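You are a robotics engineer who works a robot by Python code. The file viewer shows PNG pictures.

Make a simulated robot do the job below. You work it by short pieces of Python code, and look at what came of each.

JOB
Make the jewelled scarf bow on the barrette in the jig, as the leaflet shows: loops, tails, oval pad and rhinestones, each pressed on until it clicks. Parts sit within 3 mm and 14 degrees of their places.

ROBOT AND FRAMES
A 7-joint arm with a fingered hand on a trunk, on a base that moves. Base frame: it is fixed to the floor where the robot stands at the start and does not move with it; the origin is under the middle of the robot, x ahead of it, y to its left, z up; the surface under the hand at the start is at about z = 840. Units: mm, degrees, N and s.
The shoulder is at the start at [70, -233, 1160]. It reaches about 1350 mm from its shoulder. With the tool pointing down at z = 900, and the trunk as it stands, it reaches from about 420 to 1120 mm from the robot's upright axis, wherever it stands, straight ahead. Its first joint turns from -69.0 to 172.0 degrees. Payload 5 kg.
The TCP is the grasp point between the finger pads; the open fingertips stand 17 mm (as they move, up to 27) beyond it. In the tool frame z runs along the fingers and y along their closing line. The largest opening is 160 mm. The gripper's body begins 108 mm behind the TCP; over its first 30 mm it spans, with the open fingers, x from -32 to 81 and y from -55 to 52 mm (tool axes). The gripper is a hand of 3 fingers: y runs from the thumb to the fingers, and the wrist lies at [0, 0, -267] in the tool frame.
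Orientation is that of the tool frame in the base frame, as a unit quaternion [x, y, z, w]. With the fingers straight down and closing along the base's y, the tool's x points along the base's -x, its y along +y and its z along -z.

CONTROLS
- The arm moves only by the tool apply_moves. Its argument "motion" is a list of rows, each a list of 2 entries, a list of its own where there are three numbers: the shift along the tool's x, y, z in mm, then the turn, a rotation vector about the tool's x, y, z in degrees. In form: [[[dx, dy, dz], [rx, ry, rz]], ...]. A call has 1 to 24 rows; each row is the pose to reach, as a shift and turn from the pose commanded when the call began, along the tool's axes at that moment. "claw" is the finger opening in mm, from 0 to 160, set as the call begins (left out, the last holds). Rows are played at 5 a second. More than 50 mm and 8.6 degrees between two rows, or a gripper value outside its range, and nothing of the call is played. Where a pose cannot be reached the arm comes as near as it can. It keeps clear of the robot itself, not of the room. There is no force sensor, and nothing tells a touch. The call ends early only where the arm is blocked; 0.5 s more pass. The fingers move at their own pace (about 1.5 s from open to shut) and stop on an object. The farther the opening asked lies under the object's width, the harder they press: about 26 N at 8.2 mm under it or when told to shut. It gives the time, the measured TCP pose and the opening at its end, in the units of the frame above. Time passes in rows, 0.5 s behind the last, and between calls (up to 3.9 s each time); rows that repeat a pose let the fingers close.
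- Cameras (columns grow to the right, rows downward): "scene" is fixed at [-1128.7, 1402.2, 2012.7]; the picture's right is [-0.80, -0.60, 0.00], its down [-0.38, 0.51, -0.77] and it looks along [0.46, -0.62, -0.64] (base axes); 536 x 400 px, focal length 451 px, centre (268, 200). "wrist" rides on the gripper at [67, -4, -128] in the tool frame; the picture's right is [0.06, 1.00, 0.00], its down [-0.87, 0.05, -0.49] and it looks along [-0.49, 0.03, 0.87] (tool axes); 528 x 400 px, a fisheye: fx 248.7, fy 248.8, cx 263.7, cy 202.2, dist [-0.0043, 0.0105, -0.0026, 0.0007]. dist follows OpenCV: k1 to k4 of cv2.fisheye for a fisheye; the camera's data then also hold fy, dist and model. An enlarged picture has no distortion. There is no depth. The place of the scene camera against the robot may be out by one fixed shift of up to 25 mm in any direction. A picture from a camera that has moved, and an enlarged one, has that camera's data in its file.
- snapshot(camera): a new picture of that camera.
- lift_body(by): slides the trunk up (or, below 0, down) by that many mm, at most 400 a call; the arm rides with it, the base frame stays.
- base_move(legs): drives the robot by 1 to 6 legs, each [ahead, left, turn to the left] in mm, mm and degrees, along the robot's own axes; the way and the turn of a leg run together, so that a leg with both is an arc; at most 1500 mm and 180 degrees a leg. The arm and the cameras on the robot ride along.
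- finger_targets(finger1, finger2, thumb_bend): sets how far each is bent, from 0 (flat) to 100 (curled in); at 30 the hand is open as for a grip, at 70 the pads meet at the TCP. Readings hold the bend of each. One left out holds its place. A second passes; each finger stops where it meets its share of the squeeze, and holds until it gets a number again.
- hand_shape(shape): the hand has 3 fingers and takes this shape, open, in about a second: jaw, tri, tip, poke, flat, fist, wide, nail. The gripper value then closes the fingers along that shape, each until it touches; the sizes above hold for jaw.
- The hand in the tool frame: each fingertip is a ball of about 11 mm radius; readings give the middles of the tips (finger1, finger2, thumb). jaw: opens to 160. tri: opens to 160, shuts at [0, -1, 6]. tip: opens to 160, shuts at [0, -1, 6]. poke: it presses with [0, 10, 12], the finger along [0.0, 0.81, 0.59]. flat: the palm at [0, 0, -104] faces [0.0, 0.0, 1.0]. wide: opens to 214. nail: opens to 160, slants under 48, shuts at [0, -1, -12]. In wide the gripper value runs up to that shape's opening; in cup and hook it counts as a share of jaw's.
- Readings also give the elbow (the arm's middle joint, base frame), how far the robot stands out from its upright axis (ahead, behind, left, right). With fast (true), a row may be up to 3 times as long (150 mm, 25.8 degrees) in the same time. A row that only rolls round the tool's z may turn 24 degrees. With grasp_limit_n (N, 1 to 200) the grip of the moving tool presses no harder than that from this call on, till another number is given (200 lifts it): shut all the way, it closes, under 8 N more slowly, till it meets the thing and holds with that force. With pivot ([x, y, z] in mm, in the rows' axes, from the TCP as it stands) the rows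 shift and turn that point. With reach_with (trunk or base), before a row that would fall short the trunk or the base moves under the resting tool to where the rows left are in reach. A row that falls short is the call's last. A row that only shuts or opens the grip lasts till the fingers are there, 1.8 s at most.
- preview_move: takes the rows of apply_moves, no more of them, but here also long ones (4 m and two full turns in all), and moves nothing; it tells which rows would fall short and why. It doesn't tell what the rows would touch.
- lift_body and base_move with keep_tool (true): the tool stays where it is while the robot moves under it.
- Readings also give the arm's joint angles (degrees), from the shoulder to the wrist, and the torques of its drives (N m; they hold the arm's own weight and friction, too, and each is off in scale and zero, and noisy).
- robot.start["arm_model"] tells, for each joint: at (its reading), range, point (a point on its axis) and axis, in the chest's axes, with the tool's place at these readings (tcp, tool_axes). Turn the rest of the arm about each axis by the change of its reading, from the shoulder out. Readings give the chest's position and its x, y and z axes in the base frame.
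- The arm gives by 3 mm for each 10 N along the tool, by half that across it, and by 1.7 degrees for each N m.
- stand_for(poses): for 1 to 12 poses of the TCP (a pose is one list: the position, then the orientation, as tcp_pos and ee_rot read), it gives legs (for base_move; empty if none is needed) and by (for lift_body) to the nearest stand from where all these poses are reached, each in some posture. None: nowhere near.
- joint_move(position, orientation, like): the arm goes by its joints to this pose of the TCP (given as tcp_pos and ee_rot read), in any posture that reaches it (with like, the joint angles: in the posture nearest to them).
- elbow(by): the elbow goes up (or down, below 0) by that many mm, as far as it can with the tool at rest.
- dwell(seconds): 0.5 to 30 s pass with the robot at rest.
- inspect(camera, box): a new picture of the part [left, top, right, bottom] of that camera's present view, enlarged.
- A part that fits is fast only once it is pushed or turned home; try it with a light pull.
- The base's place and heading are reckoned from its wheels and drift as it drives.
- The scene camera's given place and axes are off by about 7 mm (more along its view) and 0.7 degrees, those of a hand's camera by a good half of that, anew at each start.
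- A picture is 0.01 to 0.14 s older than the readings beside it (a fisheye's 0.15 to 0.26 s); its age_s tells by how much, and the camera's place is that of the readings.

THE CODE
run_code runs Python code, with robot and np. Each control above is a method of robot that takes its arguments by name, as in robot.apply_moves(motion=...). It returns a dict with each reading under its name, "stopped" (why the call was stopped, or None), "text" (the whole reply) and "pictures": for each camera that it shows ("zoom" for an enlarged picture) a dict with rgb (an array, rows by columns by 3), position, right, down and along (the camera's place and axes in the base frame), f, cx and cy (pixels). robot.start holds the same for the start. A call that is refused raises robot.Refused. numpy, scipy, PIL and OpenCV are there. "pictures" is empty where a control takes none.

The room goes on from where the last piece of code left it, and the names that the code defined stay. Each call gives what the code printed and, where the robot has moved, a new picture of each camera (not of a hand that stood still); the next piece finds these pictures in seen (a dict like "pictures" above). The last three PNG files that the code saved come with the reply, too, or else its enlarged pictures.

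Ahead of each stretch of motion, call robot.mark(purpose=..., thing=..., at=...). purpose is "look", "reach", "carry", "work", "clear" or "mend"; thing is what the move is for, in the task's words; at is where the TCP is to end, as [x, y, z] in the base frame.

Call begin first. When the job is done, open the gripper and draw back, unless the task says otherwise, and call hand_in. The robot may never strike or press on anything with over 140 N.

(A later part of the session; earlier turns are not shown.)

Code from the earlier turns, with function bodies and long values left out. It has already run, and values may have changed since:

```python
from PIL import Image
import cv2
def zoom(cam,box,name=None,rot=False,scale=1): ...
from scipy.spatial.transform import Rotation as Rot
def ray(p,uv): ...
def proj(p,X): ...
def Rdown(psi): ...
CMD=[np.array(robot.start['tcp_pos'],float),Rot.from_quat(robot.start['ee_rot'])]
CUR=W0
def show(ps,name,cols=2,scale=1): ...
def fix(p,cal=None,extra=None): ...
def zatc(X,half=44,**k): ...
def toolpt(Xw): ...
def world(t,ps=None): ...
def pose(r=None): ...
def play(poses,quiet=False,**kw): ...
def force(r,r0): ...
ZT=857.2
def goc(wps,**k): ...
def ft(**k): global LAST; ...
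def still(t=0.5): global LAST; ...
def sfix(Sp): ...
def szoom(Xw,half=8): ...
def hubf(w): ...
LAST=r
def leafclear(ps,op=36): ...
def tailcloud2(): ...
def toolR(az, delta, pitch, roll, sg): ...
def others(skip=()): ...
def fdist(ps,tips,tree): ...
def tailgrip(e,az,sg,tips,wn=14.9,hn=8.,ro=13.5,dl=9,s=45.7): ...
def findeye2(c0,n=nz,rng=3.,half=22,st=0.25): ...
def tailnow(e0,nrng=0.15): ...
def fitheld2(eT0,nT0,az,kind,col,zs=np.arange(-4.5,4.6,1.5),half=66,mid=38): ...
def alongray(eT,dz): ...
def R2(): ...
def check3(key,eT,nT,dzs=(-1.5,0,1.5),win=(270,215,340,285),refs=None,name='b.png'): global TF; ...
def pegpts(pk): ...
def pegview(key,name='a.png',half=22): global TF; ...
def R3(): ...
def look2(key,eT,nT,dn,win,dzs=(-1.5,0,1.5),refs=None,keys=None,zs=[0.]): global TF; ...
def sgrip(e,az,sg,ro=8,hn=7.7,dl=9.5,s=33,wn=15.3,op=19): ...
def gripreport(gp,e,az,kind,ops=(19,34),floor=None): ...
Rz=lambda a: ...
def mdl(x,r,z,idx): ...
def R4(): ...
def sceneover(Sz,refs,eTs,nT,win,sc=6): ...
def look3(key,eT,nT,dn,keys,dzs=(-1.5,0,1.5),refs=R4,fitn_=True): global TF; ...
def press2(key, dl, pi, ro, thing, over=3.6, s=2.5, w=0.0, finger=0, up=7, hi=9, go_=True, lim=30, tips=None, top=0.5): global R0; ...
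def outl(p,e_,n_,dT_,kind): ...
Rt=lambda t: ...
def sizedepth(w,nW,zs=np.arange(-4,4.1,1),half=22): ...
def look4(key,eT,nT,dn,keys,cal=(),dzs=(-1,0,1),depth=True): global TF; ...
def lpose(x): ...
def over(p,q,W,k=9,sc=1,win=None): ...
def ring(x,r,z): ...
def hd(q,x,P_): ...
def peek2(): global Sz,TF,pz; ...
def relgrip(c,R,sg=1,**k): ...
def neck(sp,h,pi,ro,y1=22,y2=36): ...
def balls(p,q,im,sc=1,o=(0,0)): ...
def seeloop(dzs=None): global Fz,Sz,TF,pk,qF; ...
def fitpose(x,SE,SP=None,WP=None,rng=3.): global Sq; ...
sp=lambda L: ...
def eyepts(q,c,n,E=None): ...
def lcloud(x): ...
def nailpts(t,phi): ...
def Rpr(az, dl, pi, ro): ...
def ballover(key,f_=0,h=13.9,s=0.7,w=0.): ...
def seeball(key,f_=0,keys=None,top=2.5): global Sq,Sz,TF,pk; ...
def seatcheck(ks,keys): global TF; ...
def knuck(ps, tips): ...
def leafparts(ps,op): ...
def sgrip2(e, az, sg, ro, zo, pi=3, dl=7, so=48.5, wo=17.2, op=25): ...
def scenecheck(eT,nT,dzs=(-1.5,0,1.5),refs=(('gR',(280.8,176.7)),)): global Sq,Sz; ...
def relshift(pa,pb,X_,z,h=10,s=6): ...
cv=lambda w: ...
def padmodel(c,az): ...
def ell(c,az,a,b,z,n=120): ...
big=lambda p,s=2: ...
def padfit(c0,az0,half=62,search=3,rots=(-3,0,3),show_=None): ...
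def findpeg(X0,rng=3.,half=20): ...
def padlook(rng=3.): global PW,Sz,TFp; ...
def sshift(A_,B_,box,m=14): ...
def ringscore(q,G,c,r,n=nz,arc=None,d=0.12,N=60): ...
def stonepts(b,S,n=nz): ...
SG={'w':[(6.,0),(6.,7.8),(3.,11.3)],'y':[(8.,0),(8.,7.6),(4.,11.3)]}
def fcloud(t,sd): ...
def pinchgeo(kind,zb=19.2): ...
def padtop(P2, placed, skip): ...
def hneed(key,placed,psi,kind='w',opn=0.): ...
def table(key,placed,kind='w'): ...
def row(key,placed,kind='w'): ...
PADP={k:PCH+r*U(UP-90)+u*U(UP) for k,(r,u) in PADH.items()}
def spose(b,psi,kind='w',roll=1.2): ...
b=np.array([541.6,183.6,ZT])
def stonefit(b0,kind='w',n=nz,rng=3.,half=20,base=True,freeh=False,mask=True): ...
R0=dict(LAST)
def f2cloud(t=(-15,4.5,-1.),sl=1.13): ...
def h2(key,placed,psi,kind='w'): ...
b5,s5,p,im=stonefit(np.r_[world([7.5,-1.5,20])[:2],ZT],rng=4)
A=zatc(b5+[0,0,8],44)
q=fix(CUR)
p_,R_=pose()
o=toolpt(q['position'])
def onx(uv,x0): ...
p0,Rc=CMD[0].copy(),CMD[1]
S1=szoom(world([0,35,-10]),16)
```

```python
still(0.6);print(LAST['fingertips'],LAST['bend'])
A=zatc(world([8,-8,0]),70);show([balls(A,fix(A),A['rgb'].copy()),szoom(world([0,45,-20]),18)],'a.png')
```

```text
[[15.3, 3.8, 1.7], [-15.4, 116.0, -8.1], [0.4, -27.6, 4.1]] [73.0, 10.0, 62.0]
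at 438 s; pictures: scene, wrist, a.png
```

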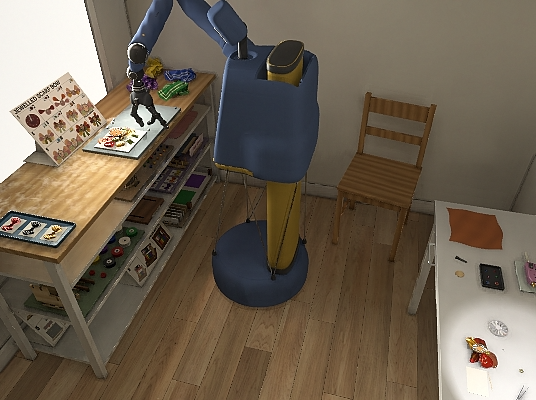

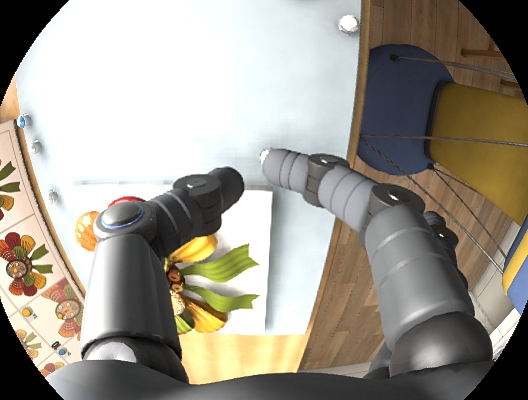

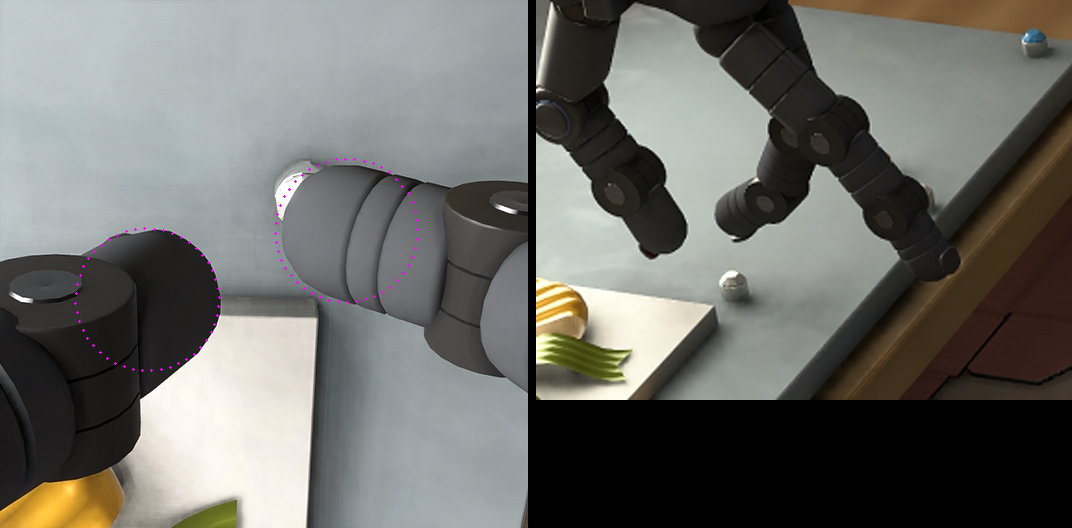

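```python
RF,RT=10.9,12.0
def geoA(kind,f=(15,4.8,1.1),roll=8.,zf=13.0,gap=0.):
    # tool point of the stone's base centre and of the thumb tip, with the first finger's ball zf above the base
    f=np.array(f,float);r,hg=SG[kind][1];Q=Rot.from_euler('x',roll,degrees=True)   # tool -> levelled frame (z down)
    fl=Q.apply(f);zb=fl[2]+zf;df=r+np.sqrt(RF**2-(zf-hg)**2)
    for yt in np.arange(-10,-40,-0.02):
        tl=Q.apply([0,yt,5.]);zt=zb-tl[2];dt=r+np.sqrt(RT**2-(zt-hg)**2)
        if np.hypot(*(fl-tl)[:2])>=df+dt:break
    s=tl+(fl-tl)*dt/(df+dt);s[2]=zb;s[1]-=gap
    return Q.inv().apply(s),yt,zt
def sposeA(b,psi,sT,roll=8.):R=Rdown(psi)*Rot.from_euler('x',roll,degrees=True);return (np.array(b)-R.apply(sT),R)
sT,yt,zt=geoA('w',gap=0.9);print(sT,yt,zt)
gp=sposeA(b5,-70,sT);print(gp[0],[np.round(gp[0]+gp[1].apply(t)-b5,1) for t in ([15,4.8,1.1],[0,yt,5],[0,-27.6,4.8],[-15,122,-12])],hubf(gp[0]+gp[1].apply([0,-27.6,4.8])))
robot.mark(purpose='reach',thing='white rhinestone',at=[float(v) for v in gp[0]])
up=sposeA(b5,-70,geoA('w',gap=2.2)[0])
goc([(up[0]+[0,0,14],gp[1]),(up[0]+[0,0,3],gp[1])],v=7,w=4,blend=6,lim=3);play([(CMD[0]-[0,0,0.002],CMD[1])],quiet=True)
b6,s6,p,im=stonefit(b5,rng=3);print(b6,s6,toolpt(b6),'pose',pose()[0],CMD[0])
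A=zatc(b6+[0,0,8],44)
show([im,balls(A,fix(A),A['rgb'].copy()),szoom(b+[0,0,20],8)],'a.png',cols=3)
```

```text
[ 7.77615582 -7.95307219 16.02008585] -23.59999999999971 13.090470599173695
[533.05635798 190.45077886 871.95732576] [array([-11.3, -11.8,  13. ]), array([10.5, 12.1, 13.1]), array([14.2, 13.4, 13.8]), array([-132.4,  -23.9,    9.7])] [110.8 -89.4 871. ]
t 440.0 tcp [532.7 190.1 874.3] psi -70.1 err [-0.2  3.  -0.3] rot err [-0.06 -0.08 -0.12] w 20.2 stop None
  tips [[15.3, 3.8, 1.7], [-15.6, 115.7, -6.8], [0.4, -27.6, 4.1]] bend [73.0, 8.0, 62.0]
  q [123.5, 19.4, -117.9, 131.9, -60.4, 6.0, 19.6] tq [41.14, 1.48, 12.25, -4.72, -0.57, 0.1, 0.02]
[545.36177793 185.79977772 857.2       ] 11.893862 [ 7.45571418 -8.51966358 18.18786218] pose [532.58074138 188.97473867 874.09779275] [532.86334261 187.1301457  874.64500263]
at 441 s; pictures: scene, wrist, a.png
```

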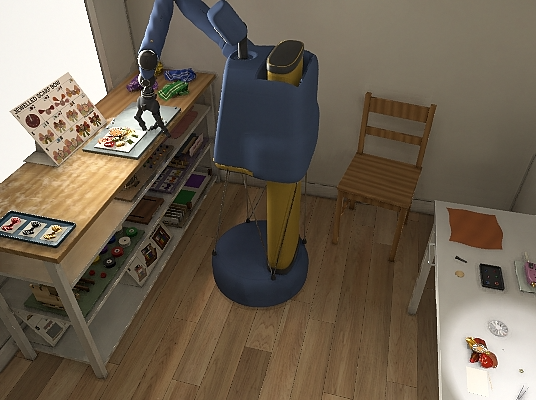

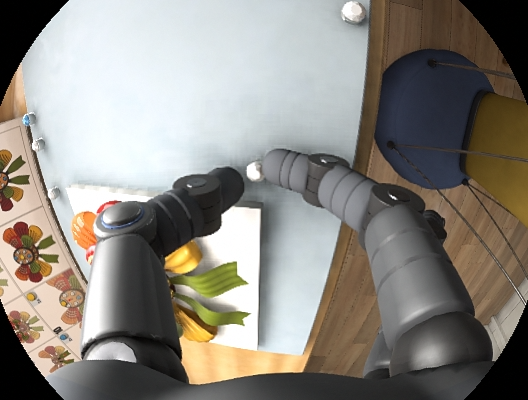

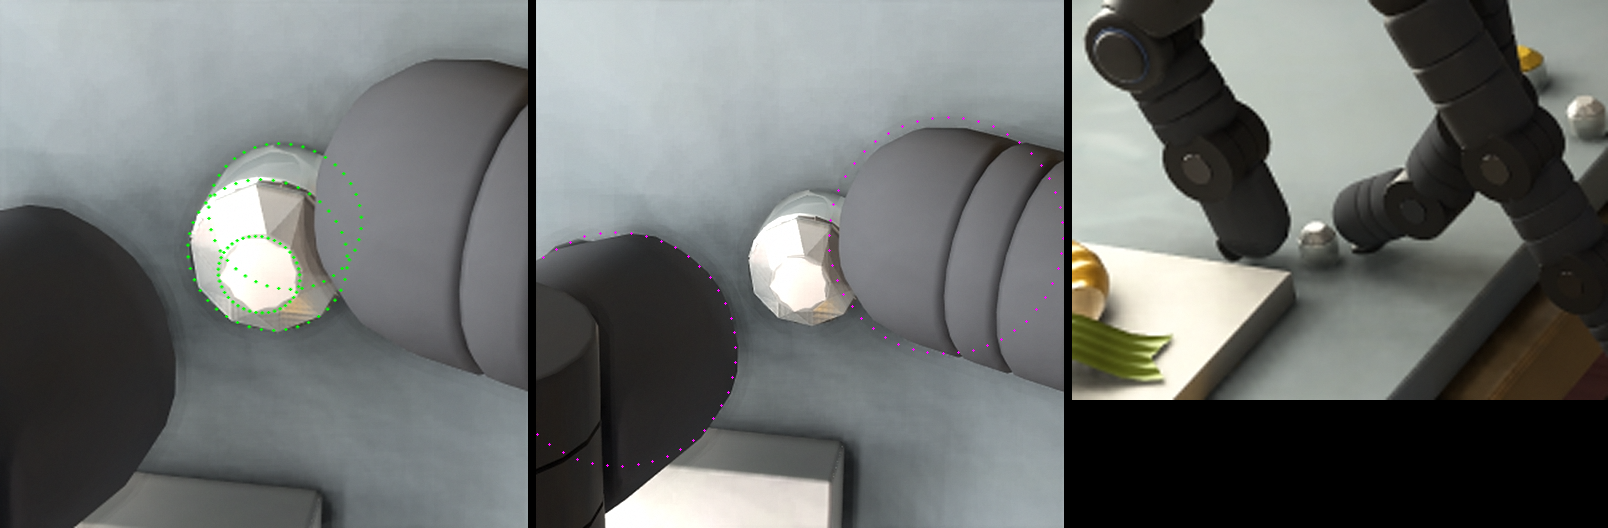

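```python
R0=dict(LAST);p0,Rc=CMD[0].copy(),CMD[1];gp=sposeA(b6,-70,sT);dv=gp[0]-pose()[0];dv[2]=872.0-p0[2];print(dv)
play([(p0+dv*[0.3,0.3,0.6],Rc),(p0+dv,Rc),(p0+dv-[0,0,0.002],Rc),(p0+dv-[0,0,0.004],Rc)]);print('force',force(LAST,R0))
b6,s6,p,im=stonefit(b6,rng=2);print(b6,s6,toolpt(b6),'pose',pose()[0],CMD[0])
A=zatc(b6+[0,0,8],44)
show([im,balls(A,fix(A),A['rgb'].copy()),szoom(b+[0,0,20],8)],'a.png',cols=3)
```

```text
[ 0.6256166   0.67604018 -2.64500263]
t 442.0 tcp [531.8 190.3 873.2] psi -69.8 err [-1.7  2.5  1.2] rot err [ 0.13 -0.23 -0.37] w 20.6 stop None
  tips [[15.3, 3.8, 1.7], [-15.0, 104.6, 1.1], [0.4, -27.6, 4.1]] bend [73.0, 17.0, 62.0]
  q [123.6, 19.0, -118.5, 131.8, -59.9, 5.6, 19.7] tq [39.37, 1.65, 13.71, -5.27, -0.33, -0.11, -0.02]
force [-0.  -0.  -0.6]
[545.41177793 187.84977772 857.2       ] 12.505623 [ 7.78408662 -9.36883446 16.51299071] pose [531.93027468 191.12202042 872.31910789] [533.48895922 187.80618588 871.996     ]
at 442 s; pictures: scene, wrist, a.png
```

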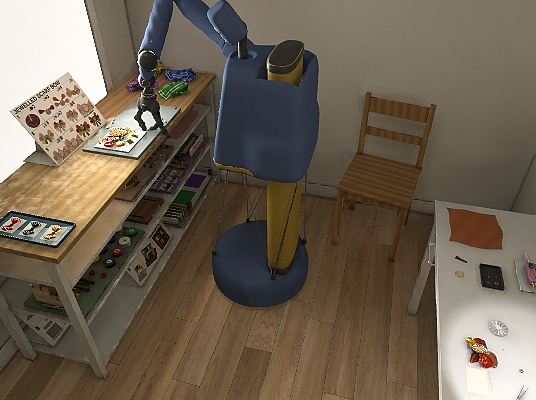

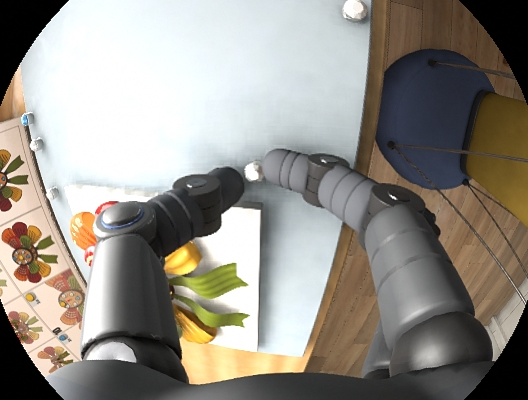

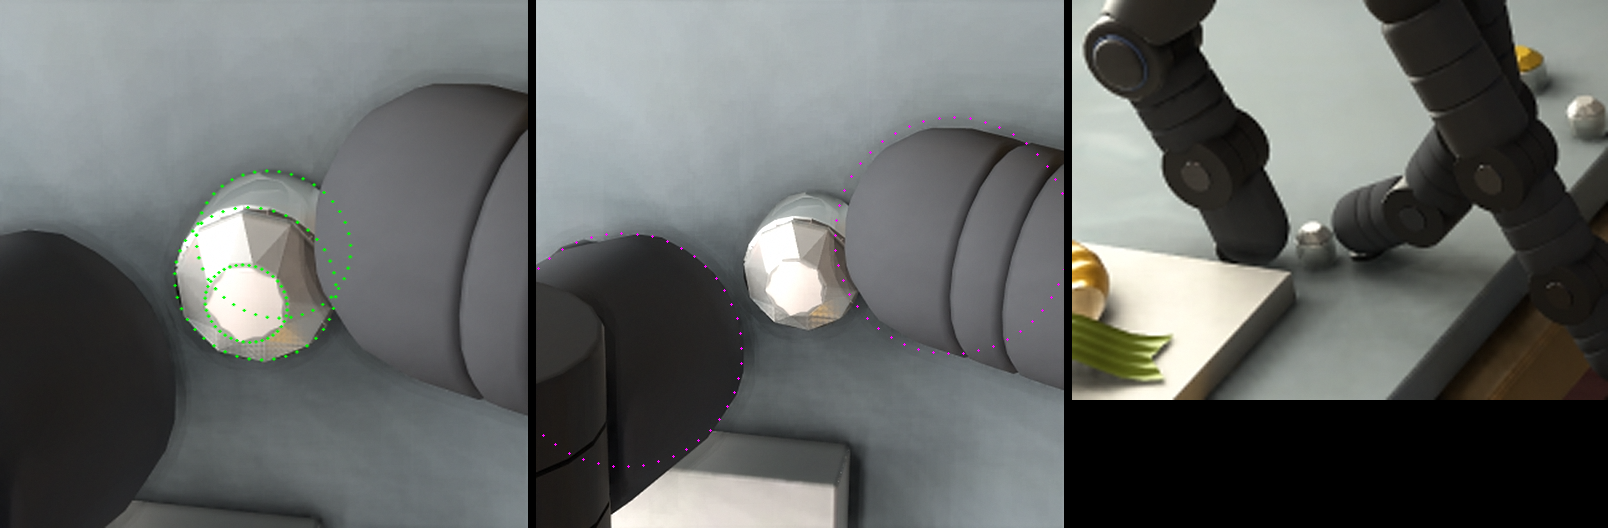

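```python
ft(thumb_bend=68);still(0.5);print(LAST['fingertips'],LAST['bend'],'force',force(LAST,R0))
b7,s7,p,im=stonefit(b6,rng=3);print(b7,s7,toolpt(b7))
A=zatc(b6+[0,0,8],44)
show([im,balls(A,fix(A),A['rgb'].copy()),szoom(b+[0,0,20],8)],'a.png',cols=3)
```

```text
t 442.9 tcp [532.2 190.4 873.4] psi -70.0 err [-1.3  2.6  1.4] rot err [ 0.14 -0.22 -0.21] w 19.7 stop None
  tips [[15.3, 3.8, 1.7], [-14.5, 105.9, 0.2], [0.4, -26.2, 6.4]] bend [73.0, 18.0, 63.0]
  q [123.6, 19.0, -118.4, 131.8, -59.9, 5.6, 19.7] tq [38.34, 0.59, 11.62, -4.05, -0.42, 0.06, 0.19]
[[15.3, 3.8, 1.7], [-15.3, 109.1, -2.7], [0.4, -26.2, 6.4]] [73.0, 15.0, 63.0] force [0.7 0.3 1.6]
[545.61177793 187.34977772 857.2       ] 12.457875 [ 7.7693288  -9.18254072 17.20651776]
at 443 s; pictures: scene, wrist, a.png
```

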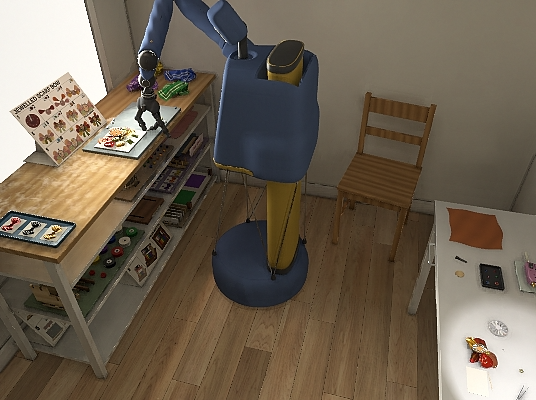

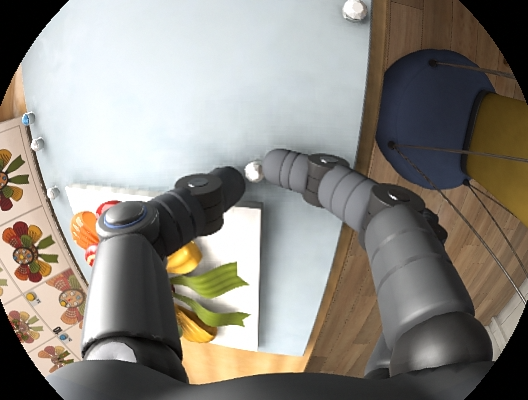

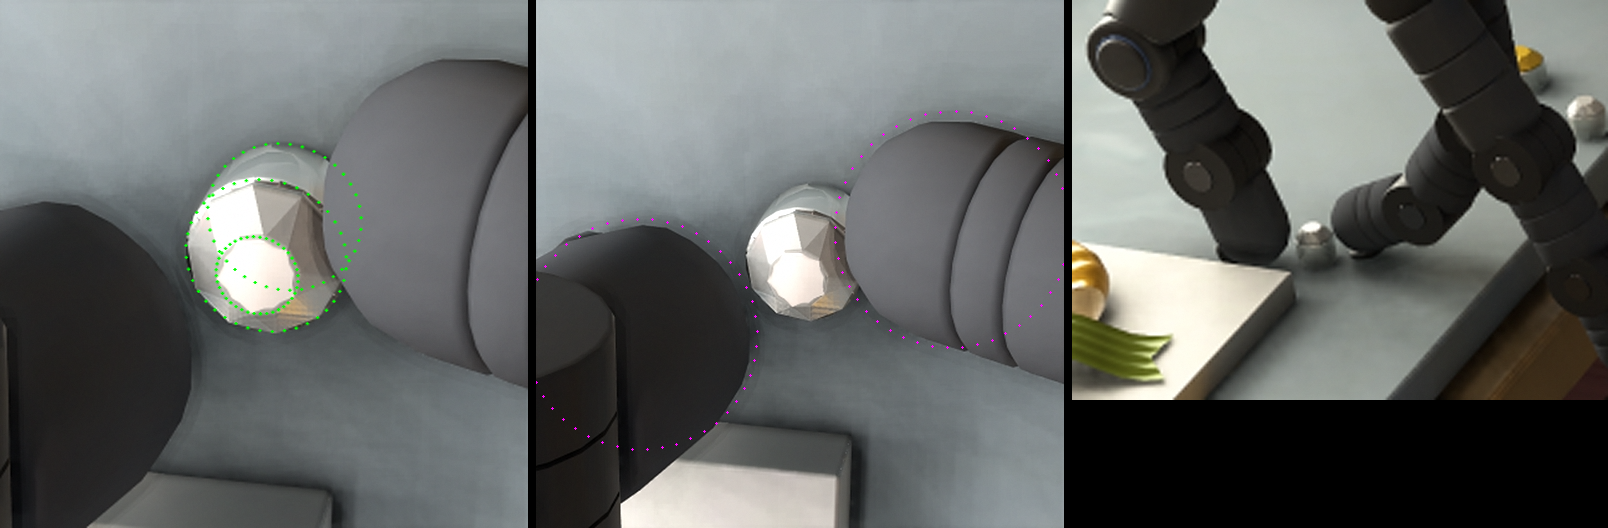

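```python
ft(finger2=16,thumb_bend=68);still(0.5);print(LAST['fingertips'],LAST['bend'],'force',force(LAST,R0))
b7,s7,p,im=stonefit(b6,rng=3);print(b7,s7,toolpt(b7))
A=zatc(b6+[0,0,8],44)
show([im,balls(A,fix(A),A['rgb'].copy()),szoom(b+[0,0,20],8)],'a.png',cols=3)
```

```text
t 444.5 tcp [532.4 190.4 873.6] psi -70.0 err [-1.1  2.6  1.6] rot err [ 0.3  -0.19 -0.21] w 19.7 stop None
  tips [[15.3, 3.8, 1.7], [-15.3, 109.1, -2.7], [0.4, -26.2, 6.4]] bend [73.0, 16.0, 64.0]
  q [123.7, 19.0, -118.4, 131.9, -59.9, 5.5, 19.8] tq [38.77, 0.82, 10.66, -2.38, -0.06, 0.26, 0.09]
[[15.3, 3.8, 1.7], [-15.2, 107.7, -2.5], [0.4, -26.2, 6.4]] [73.0, 16.0, 64.0] force [1.8 0.2 0.3]
[545.71177793 187.34977772 857.2       ] 12.235338 [ 7.76086921 -8.98444038 17.40682363]
at 445 s; pictures: scene, wrist, a.png
```

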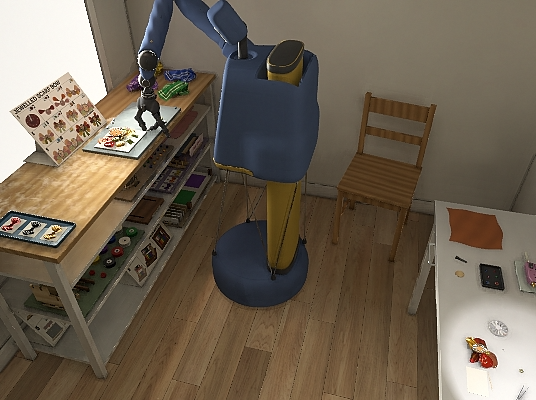

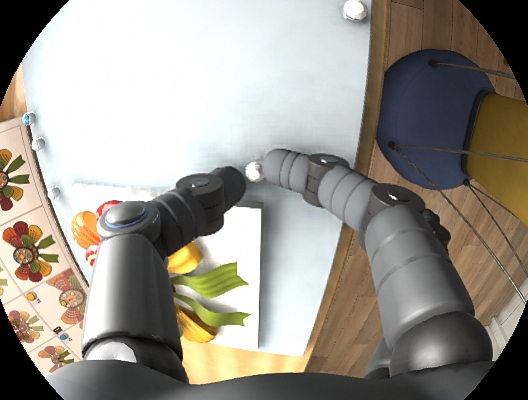

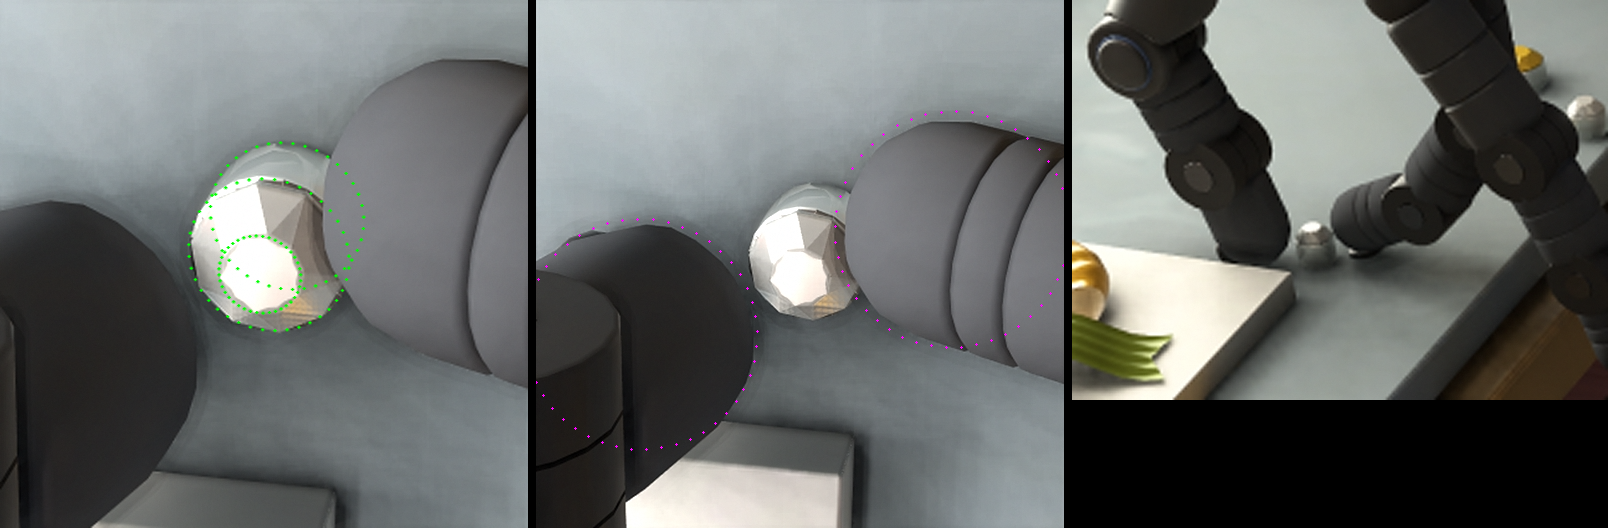

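```python
ft(thumb_bend=62.5)
p0,Rc=CMD[0].copy(),CMD[1]
play([(p0+[0,0,1.2],Rc),(p0+[0,0,1.202],Rc)]);print('force',force(LAST,R0))
b7,s7,p,im0=stonefit(b6,rng=3);print(b7,s7,toolpt(b7))
ft(thumb_bend=67.5);still(0.5);print(LAST['fingertips'],LAST['bend'],'force',force(LAST,R0))
b7,s7,p,im=stonefit(b6,rng=3);print(b7,s7,toolpt(b7))
A=zatc(b6+[0,0,8],44)
show([im0,im,balls(A,fix(A),A['rgb'].copy()),szoom(b+[0,0,20],8)],'a.png',cols=2)
```

```text
t 446.2 tcp [533.  190.5 872.4] psi -70.0 err [-0.5  2.7  0.4] rot err [ 0.2  -0.13 -0.22] w 23.0 stop None
  tips [[15.3, 3.8, 1.7], [-15.2, 107.7, -2.5], [-0.4, -29.9, 5.5]] bend [73.0, 16.0, 61.0]
  q [123.6, 19.0, -118.5, 131.8, -59.9, 5.6, 19.7] tq [39.55, 0.68, 11.8, -4.2, -0.58, -0.31, 0.11]
t 447.1 tcp [533.1 190.3 872.9] psi -70.0 err [-0.4  2.5 -0.3] rot err [ 0.2  -0.13 -0.22] w 22.9 stop None
  tips [[15.3, 3.8, 1.7], [-15.2, 107.7, -2.5], [-0.4, -29.9, 5.5]] bend [73.0, 16.0, 62.0]
  q [123.6, 19.0, -118.4, 131.8, -59.9, 5.6, 19.7] tq [39.09, 1.2, 12.6, -2.27, -0.29, 0.12, 0.25]
force [1.5 0.5 0.3]
[546.46177793 188.24977772 857.2       ] 12.775161 [ 7.24944227 -9.31821712 17.61172376]
t 448.0 tcp [532.8 190.4 872.6] psi -70.0 err [-0.7  2.6 -0.6] rot err [ 0.2  -0.13 -0.22] w 20.5 stop None
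  tips [[15.3, 3.8, 1.7], [-15.2, 107.7, -2.5], [-0.2, -28.4, 5.9]] bend [73.0, 16.0, 64.0]
  q [123.7, 19.1, -118.4, 131.9, -59.9, 5.6, 19.7] tq [38.16, 0.56, 12.14, -3.61, -0.28, 0.39, 0.2]
[[15.3, 3.8, 1.7], [-15.2, 107.7, -2.5], [-0.2, -28.4, 5.9]] [73.0, 16.0, 64.0] force [1.9 0.2 1.9]
[545.76177793 188.44977772 857.2       ] 12.655386 [ 7.10959168 -9.13949316 18.19398213]
at 449 s; pictures: scene, wrist, a.png
```

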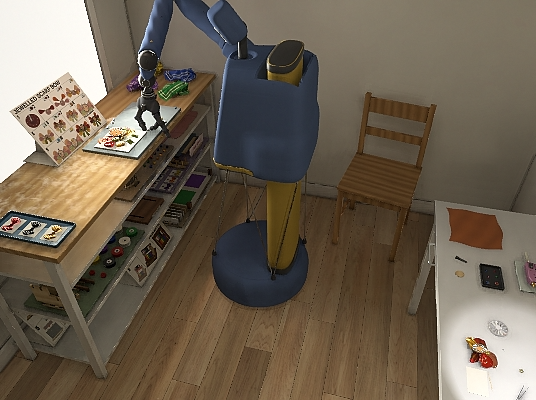

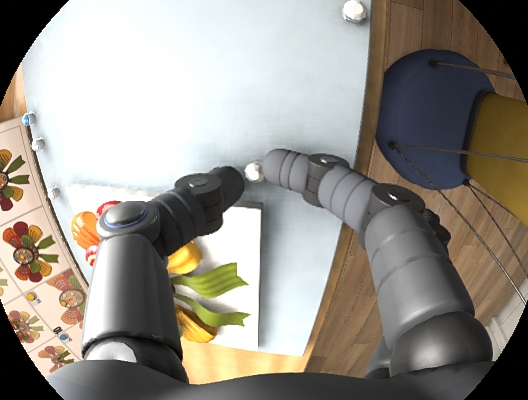

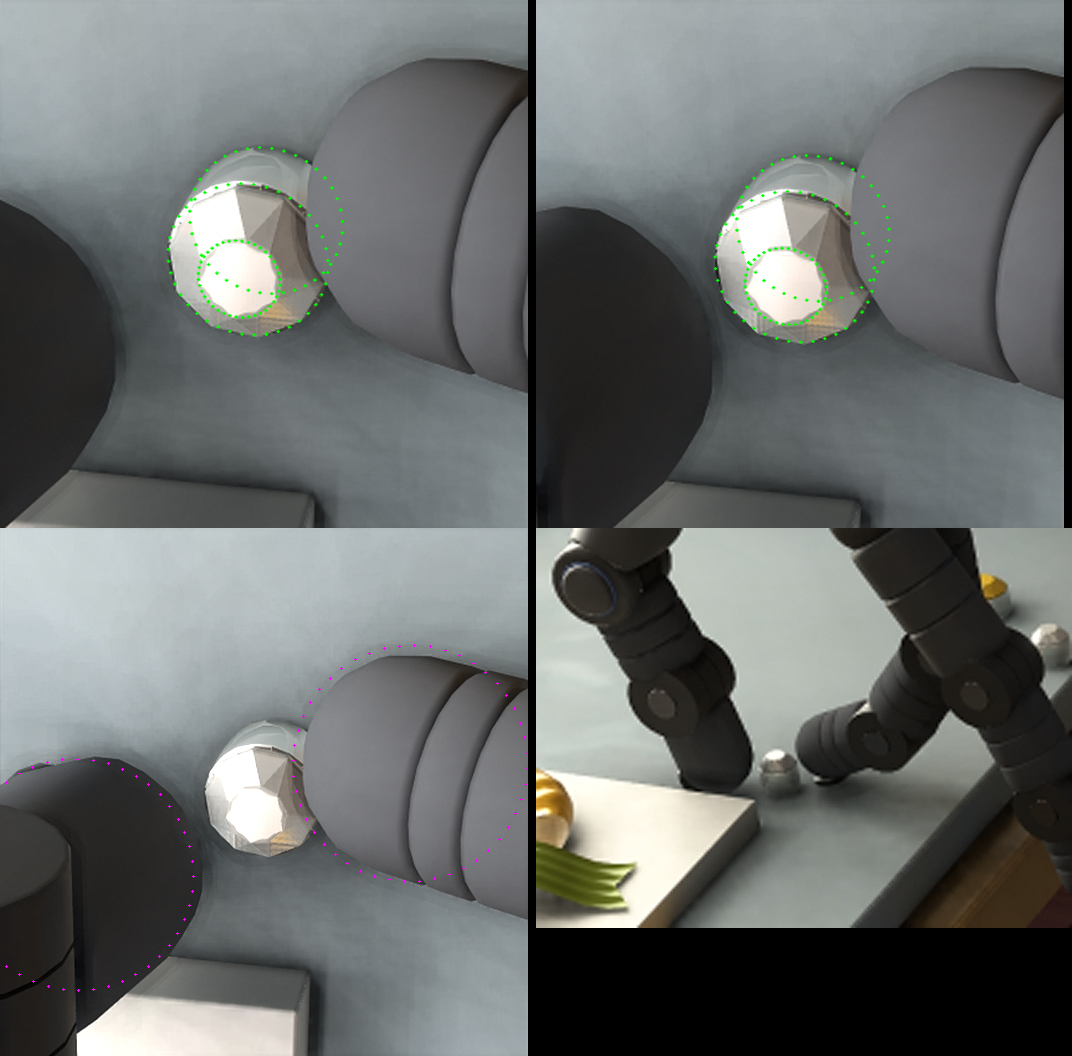

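```python
p0,Rc=CMD[0].copy(),CMD[1]
play([(p0+[0,0,0.6],Rc),(p0+[0,0,0.602],Rc)],grasp_limit_n=5);print('force',force(LAST,R0))
A0=zatc(b6+[0,0,8],30)
ft(thumb_bend=66.5);still(0.5);print(LAST['fingertips'],LAST['bend'],'force',force(LAST,R0))
b7,s7,p,im=stonefit(b6,rng=3);print(b7,s7,toolpt(b7))
A=zatc(b6+[0,0,8],30)
show([A0,A,im,szoom(b+[0,0,20],8)],'a.png',cols=2)
```

```text
t 449.4 tcp [532.7 190.9 873.1] psi -70.0 err [-0.8  3.1 -0.7] rot err [ 0.04 -0.16 -0.21] w 19.4 stop None
  tips [[15.3, 3.8, 1.7], [-15.2, 107.7, -2.5], [-0.7, -25.8, 5.4]] bend [73.0, 16.0, 64.0]
  q [123.7, 19.0, -118.4, 131.8, -60.0, 5.8, 19.7] tq [39.67, 0.25, 13.72, -4.15, -0.02, 0.1, 0.1]
force [ 1.3 -0.6 -1.1]
t 450.7 tcp [532.3 191.1 873.7] psi -69.8 err [-1.2  3.3 -0.1] rot err [ 0.04 -0.17 -0.37] w 14.2 stop None
  tips [[15.3, 3.8, 1.7], [-15.2, 107.7, -2.5], [-0.3, -20.7, 6.2]] bend [73.0, 16.0, 66.0]
  q [123.7, 19.1, -118.3, 131.8, -60.0, 5.9, 19.7] tq [39.62, 1.6, 11.96, -3.81, -0.36, 0.15, 0.25]
[[15.3, 3.8, 1.7], [-15.2, 107.7, -2.5], [-0.3, -20.7, 6.2]] [73.0, 16.0, 66.0] force [ 0.2  0.2 -0. ]
[543.71177793 187.39977772 857.2       ] 9.958902 [ 7.79421253 -6.85262273 18.41729932]
at 451 s; pictures: scene, wrist, a.png
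```

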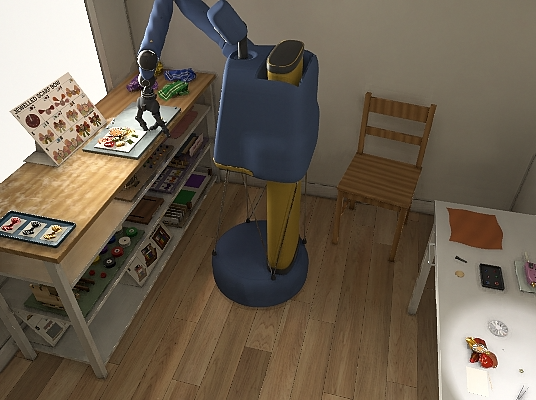

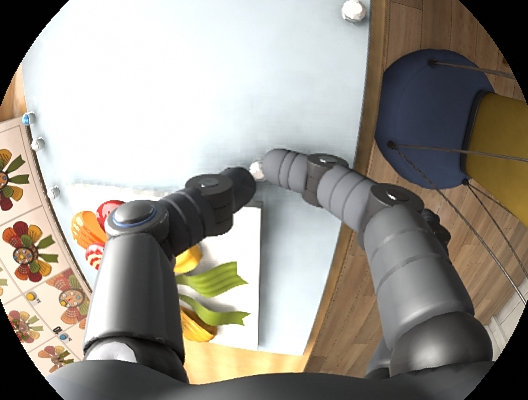

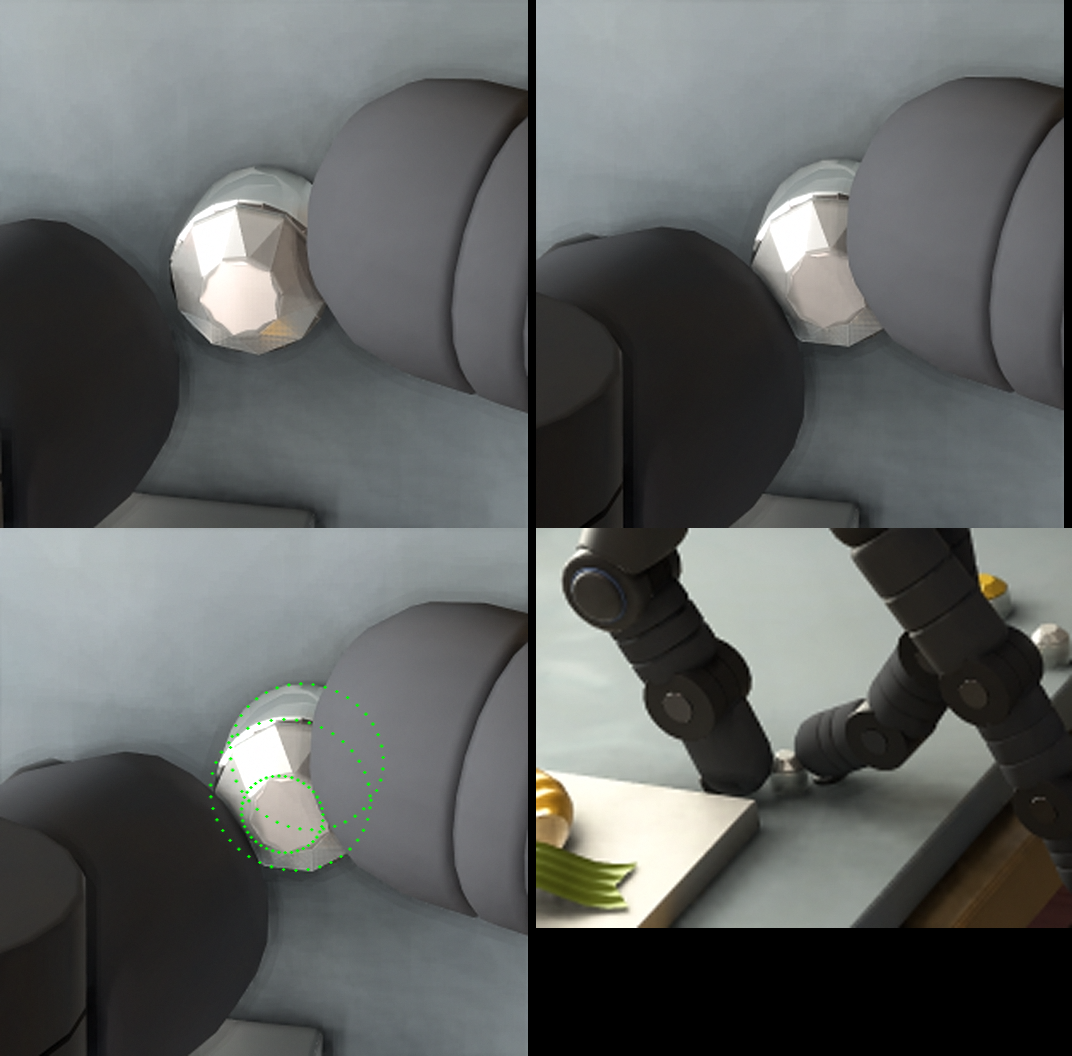

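```python
p0,Rc=CMD[0].copy(),CMD[1]
robot.mark(purpose='carry',thing='white rhinestone',at=[float(v) for v in sposeA(PADP['DL']-[0,0,4.7],-70,sT)[0]])
play([(p0+[0,0,z],Rc) for z in (0.7,2,4,5,5.002,5.004)]);print('force',force(LAST,R0))
B=zatc(world([7.8,-6.85,18.4])+[0,0,8],30)
show([A,B,szoom(b+[0,0,20],8)],'a.png',cols=3)
```

```text
t 452.4 tcp [533.3 189.6 877.8] psi -70.0 err [-0.2  1.8 -1. ] rot err [ 0.04 -0.16 -0.21] w 14.3 stop None
  tips [[15.3, 3.8, 1.7], [-15.2, 107.7, -2.5], [0.0, -19.9, 4.7]] bend [73.0, 16.0, 66.0]
  q [124.0, 19.3, -118.1, 131.8, -60.1, 6.3, 19.6] tq [39.92, 1.05, 11.62, -4.64, -0.32, -0.06, -0.04]
force [0.1 0.3 0.3]
at 452 s; pictures: scene, wrist, a.png
```

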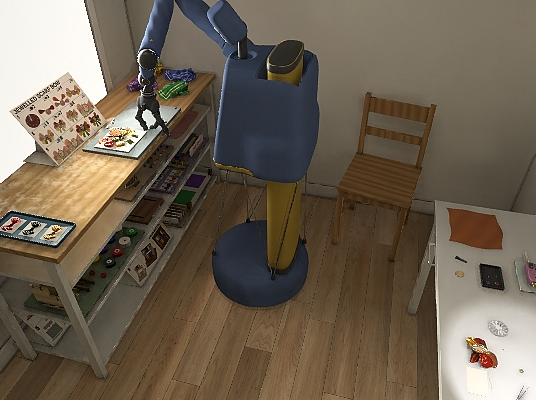

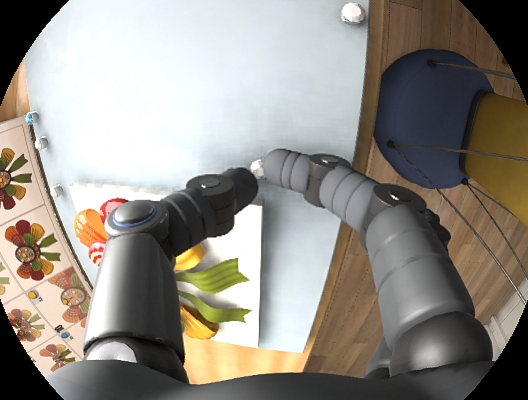

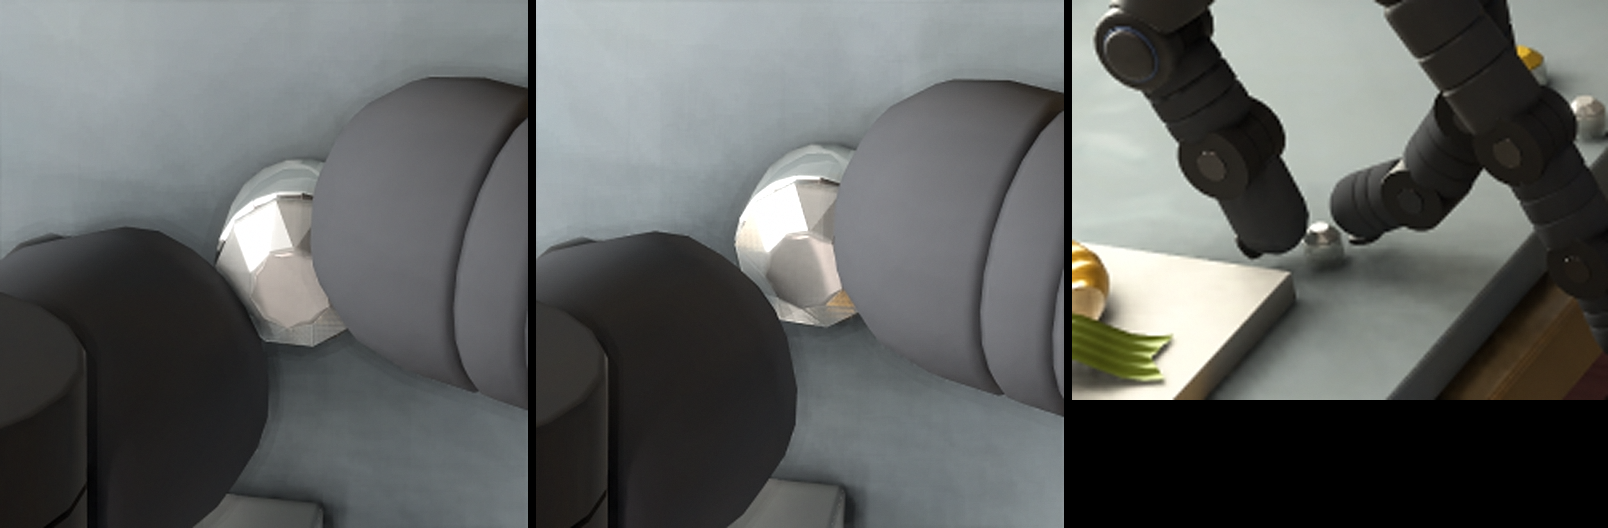

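```python
robot.mark(purpose='mend',thing='white rhinestone',at=[float(v) for v in pose()[0]-[0,0,6]])
ft(thumb_bend=64.6);R0=dict(LAST)
p0,Rc=CMD[0].copy(),CMD[1];dz=p0[2]-871.7
play([(p0-[0,0,dz*t],Rc) for t in (0.4,0.7,0.88,1,1.0003,1.0006)],grasp_limit_n=6);print('force',force(LAST,R0))
A0=zatc(world([7.8,-6.85,16.4])+[0,0,8],30)
ft(thumb_bend=68.5);still(0.5);print(LAST['fingertips'],LAST['bend'],'force',force(LAST,R0))
A=zatc(world([7.8,-6.85,16.4])+[0,0,8],30)
show([A0,A,szoom(b+[0,0,20],8)],'a.png',cols=3)
```

```text
t 453.3 tcp [533.2 189.6 877.8] psi -70.0 err [-0.3  1.8 -1. ] rot err [ 0.04 -0.16 -0.21] w 16.5 stop None
  tips [[15.3, 3.8, 1.7], [-15.2, 107.7, -2.5], [0.6, -23.9, 5.4]] bend [73.0, 16.0, 64.0]
  q [124.0, 19.3, -118.1, 131.8, -60.1, 6.3, 19.6] tq [40.11, 1.69, 12.87, -3.63, -0.42, -0.12, 0.14]
t 454.7 tcp [532.9 190.5 872.7] psi -69.8 err [-0.6  2.7  1. ] rot err [ 0.04 -0.17 -0.37] w 17.2 stop None
  tips [[15.3, 3.8, 1.7], [-15.2, 107.7, -2.5], [0.6, -23.9, 5.4]] bend [73.0, 16.0, 64.0]
  q [123.5, 19.2, -118.3, 131.9, -60.1, 5.6, 19.6] tq [38.01, 1.34, 11.5, -3.35, -0.54, 0.11, 0.21]
force [-0.   0.5  4. ]
t 455.6 tcp [533.  190.8 873.5] psi -70.0 err [-0.5  3.   1.8] rot err [ 0.3  -0.19 -0.21] w 16.0 stop None
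  tips [[15.3, 3.8, 1.7], [-15.2, 107.7, -2.5], [-0.5, -22.7, 6.5]] bend [73.0, 16.0, 66.0]
  q [123.6, 19.2, -118.3, 131.9, -60.1, 5.4, 19.7] tq [36.68, -0.32, 9.35, -1.21, -0.56, 0.53, 0.29]
[[15.3, 3.8, 1.7], [-15.2, 107.7, -2.5], [-0.5, -22.7, 6.5]] [73.0, 16.0, 66.0] force [1.4 0.8 6.4]
at 456 s; pictures: scene, wrist, a.png
```

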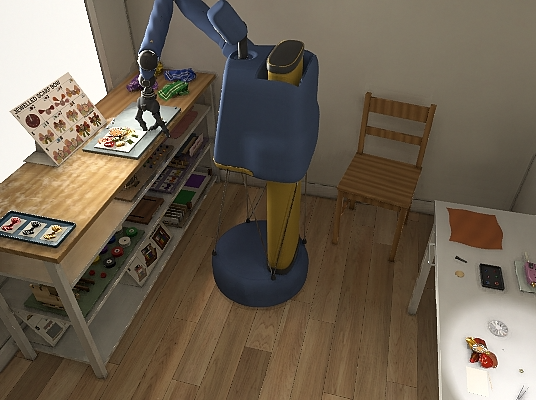

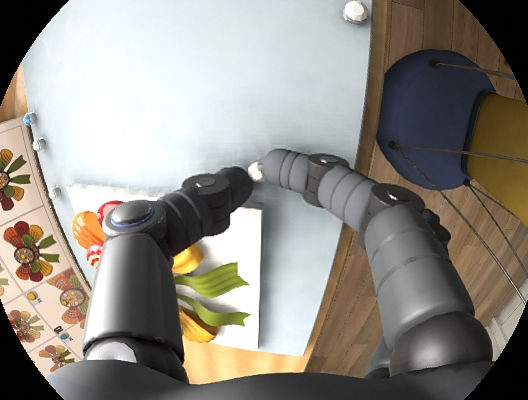

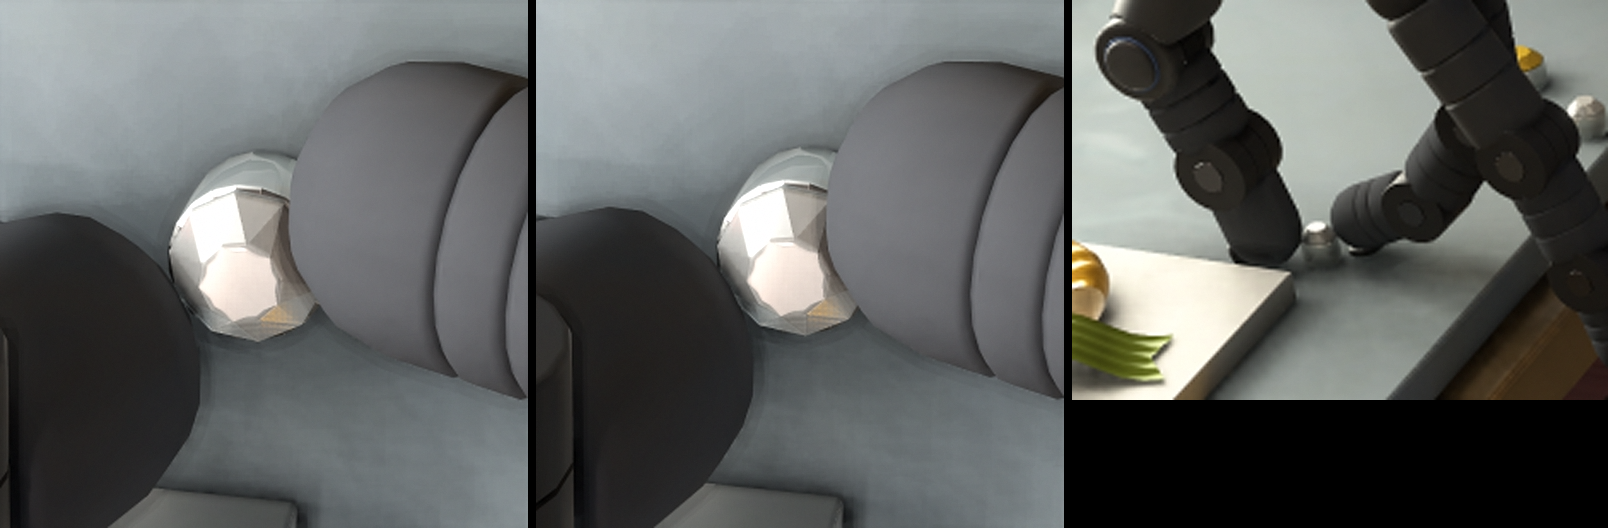

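```python
robot.mark(purpose='carry',thing='white rhinestone',at=[float(v) for v in sposeA(PADP['DL']-[0,0,4.7],-70,sT)[0]])
p0,Rc=CMD[0].copy(),CMD[1]
play([(p0+[0,0,z],Rc) for z in (0.5,1,1.4,1.8,2.2,2.6,3.2,4.2,6,7,7.002,7.004)]);print('force',force(LAST,R0))
B=zatc(world([7.8,-6.85,16.4])+[0,0,8],30)
show([A,B,szoom(b+[0,0,20],8)],'a.png',cols=3)
```

```text
t 458.7 tcp [533.3 191.8 879. ] psi -70.1 err [-0.2  4.   0.3] rot err [ 0.04 -0.15 -0.12] w 13.9 stop None
  tips [[15.3, 3.8, 1.7], [-15.2, 107.7, -2.5], [-0.1, -19.8, 7.0]] bend [73.0, 16.0, 68.0]
  q [123.9, 19.3, -117.9, 131.7, -60.3, 6.4, 19.6] tq [40.51, 2.02, 13.48, -4.71, -0.32, -0.18, 0.03]
force [-0.3 -0.4 -1. ]
at 459 s; pictures: scene, wrist, a.png
```

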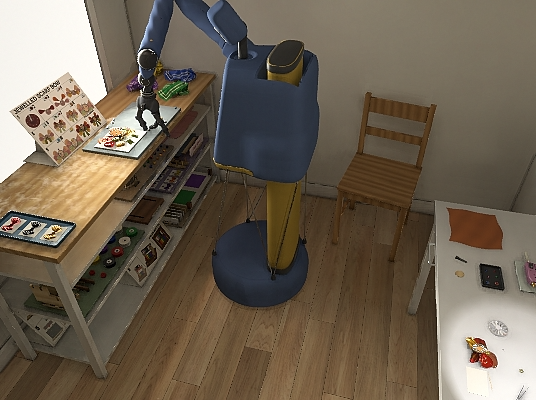

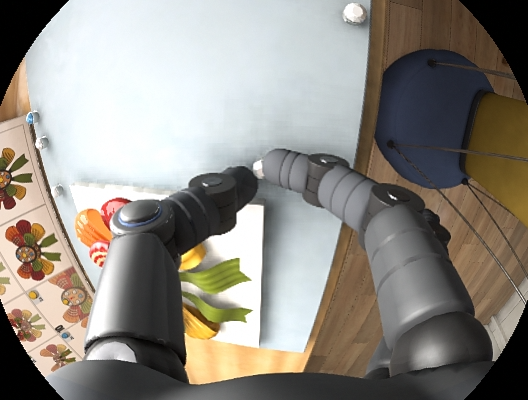

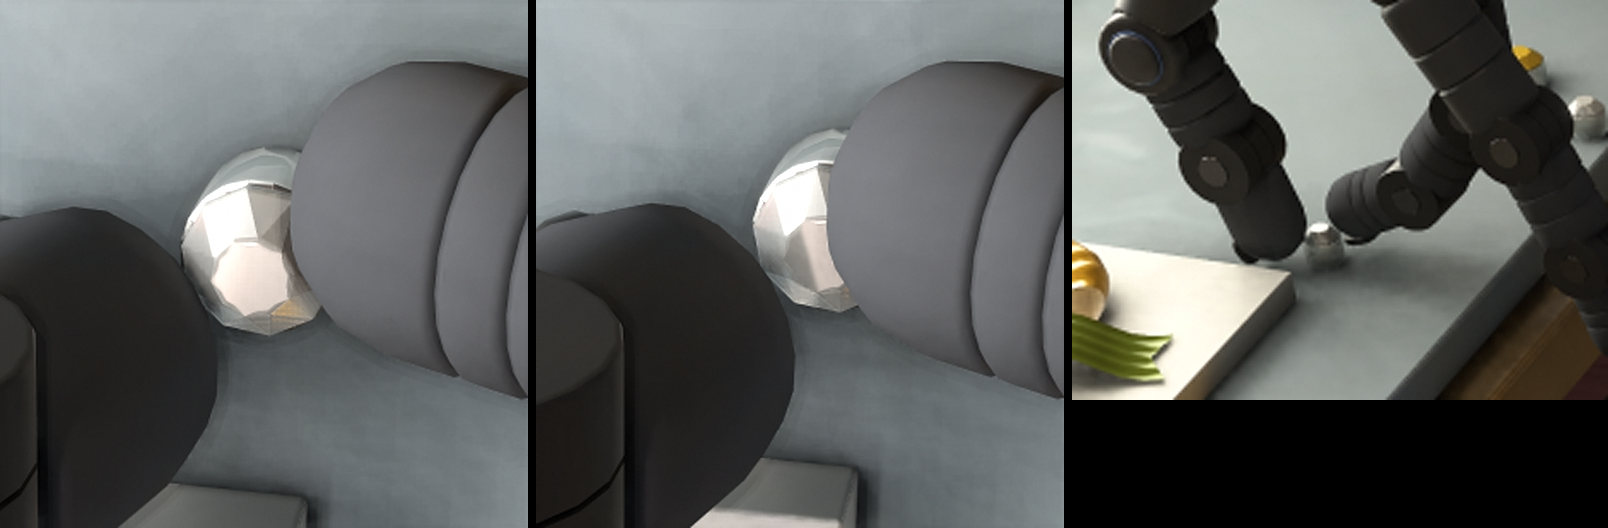

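```python
b8,s8,p,im=stonefit(np.r_[world([7.8,-5,23])[:2],ZT],rng=3);print(b8,s8,toolpt(b8),pose()[0],CMD[0],LAST['fingertips'])
u,v=proj(sfix(seen['scene']),b8+[0,0,12])[0];box=[int(round(u))-5,int(round(v))-5,int(round(u))+5,int(round(v))+5];Ss=zoom('scene',box)
acc=np.mean([zoom('scene',box)['rgb'].astype(float) for i in range(4)],0);img=cv2.resize((255*(acc/255.)**0.5).astype(np.uint8),None,fx=2.5,fy=2.5,interpolation=cv2.INTER_CUBIC)
Image.fromarray(img).save('b.png');print(proj(sfix(Ss),b8+[0,0,11.3])*2.5);show([im],'a.png',cols=1)
```

```text
[542.87637946 186.22234381 857.2       ] 9.218134 [ 7.84860916 -4.87007292 21.84235692] [532.88661912 190.79526234 878.21665854] [533.48895922 187.80618588 878.6997376 ] [[15.3, 3.8, 1.7], [-15.2, 107.7, -2.5], [-0.1, -19.8, 7.0]]
[[682.01732667 502.77627081]]
at 459 s; pictures: b.png, a.png
```

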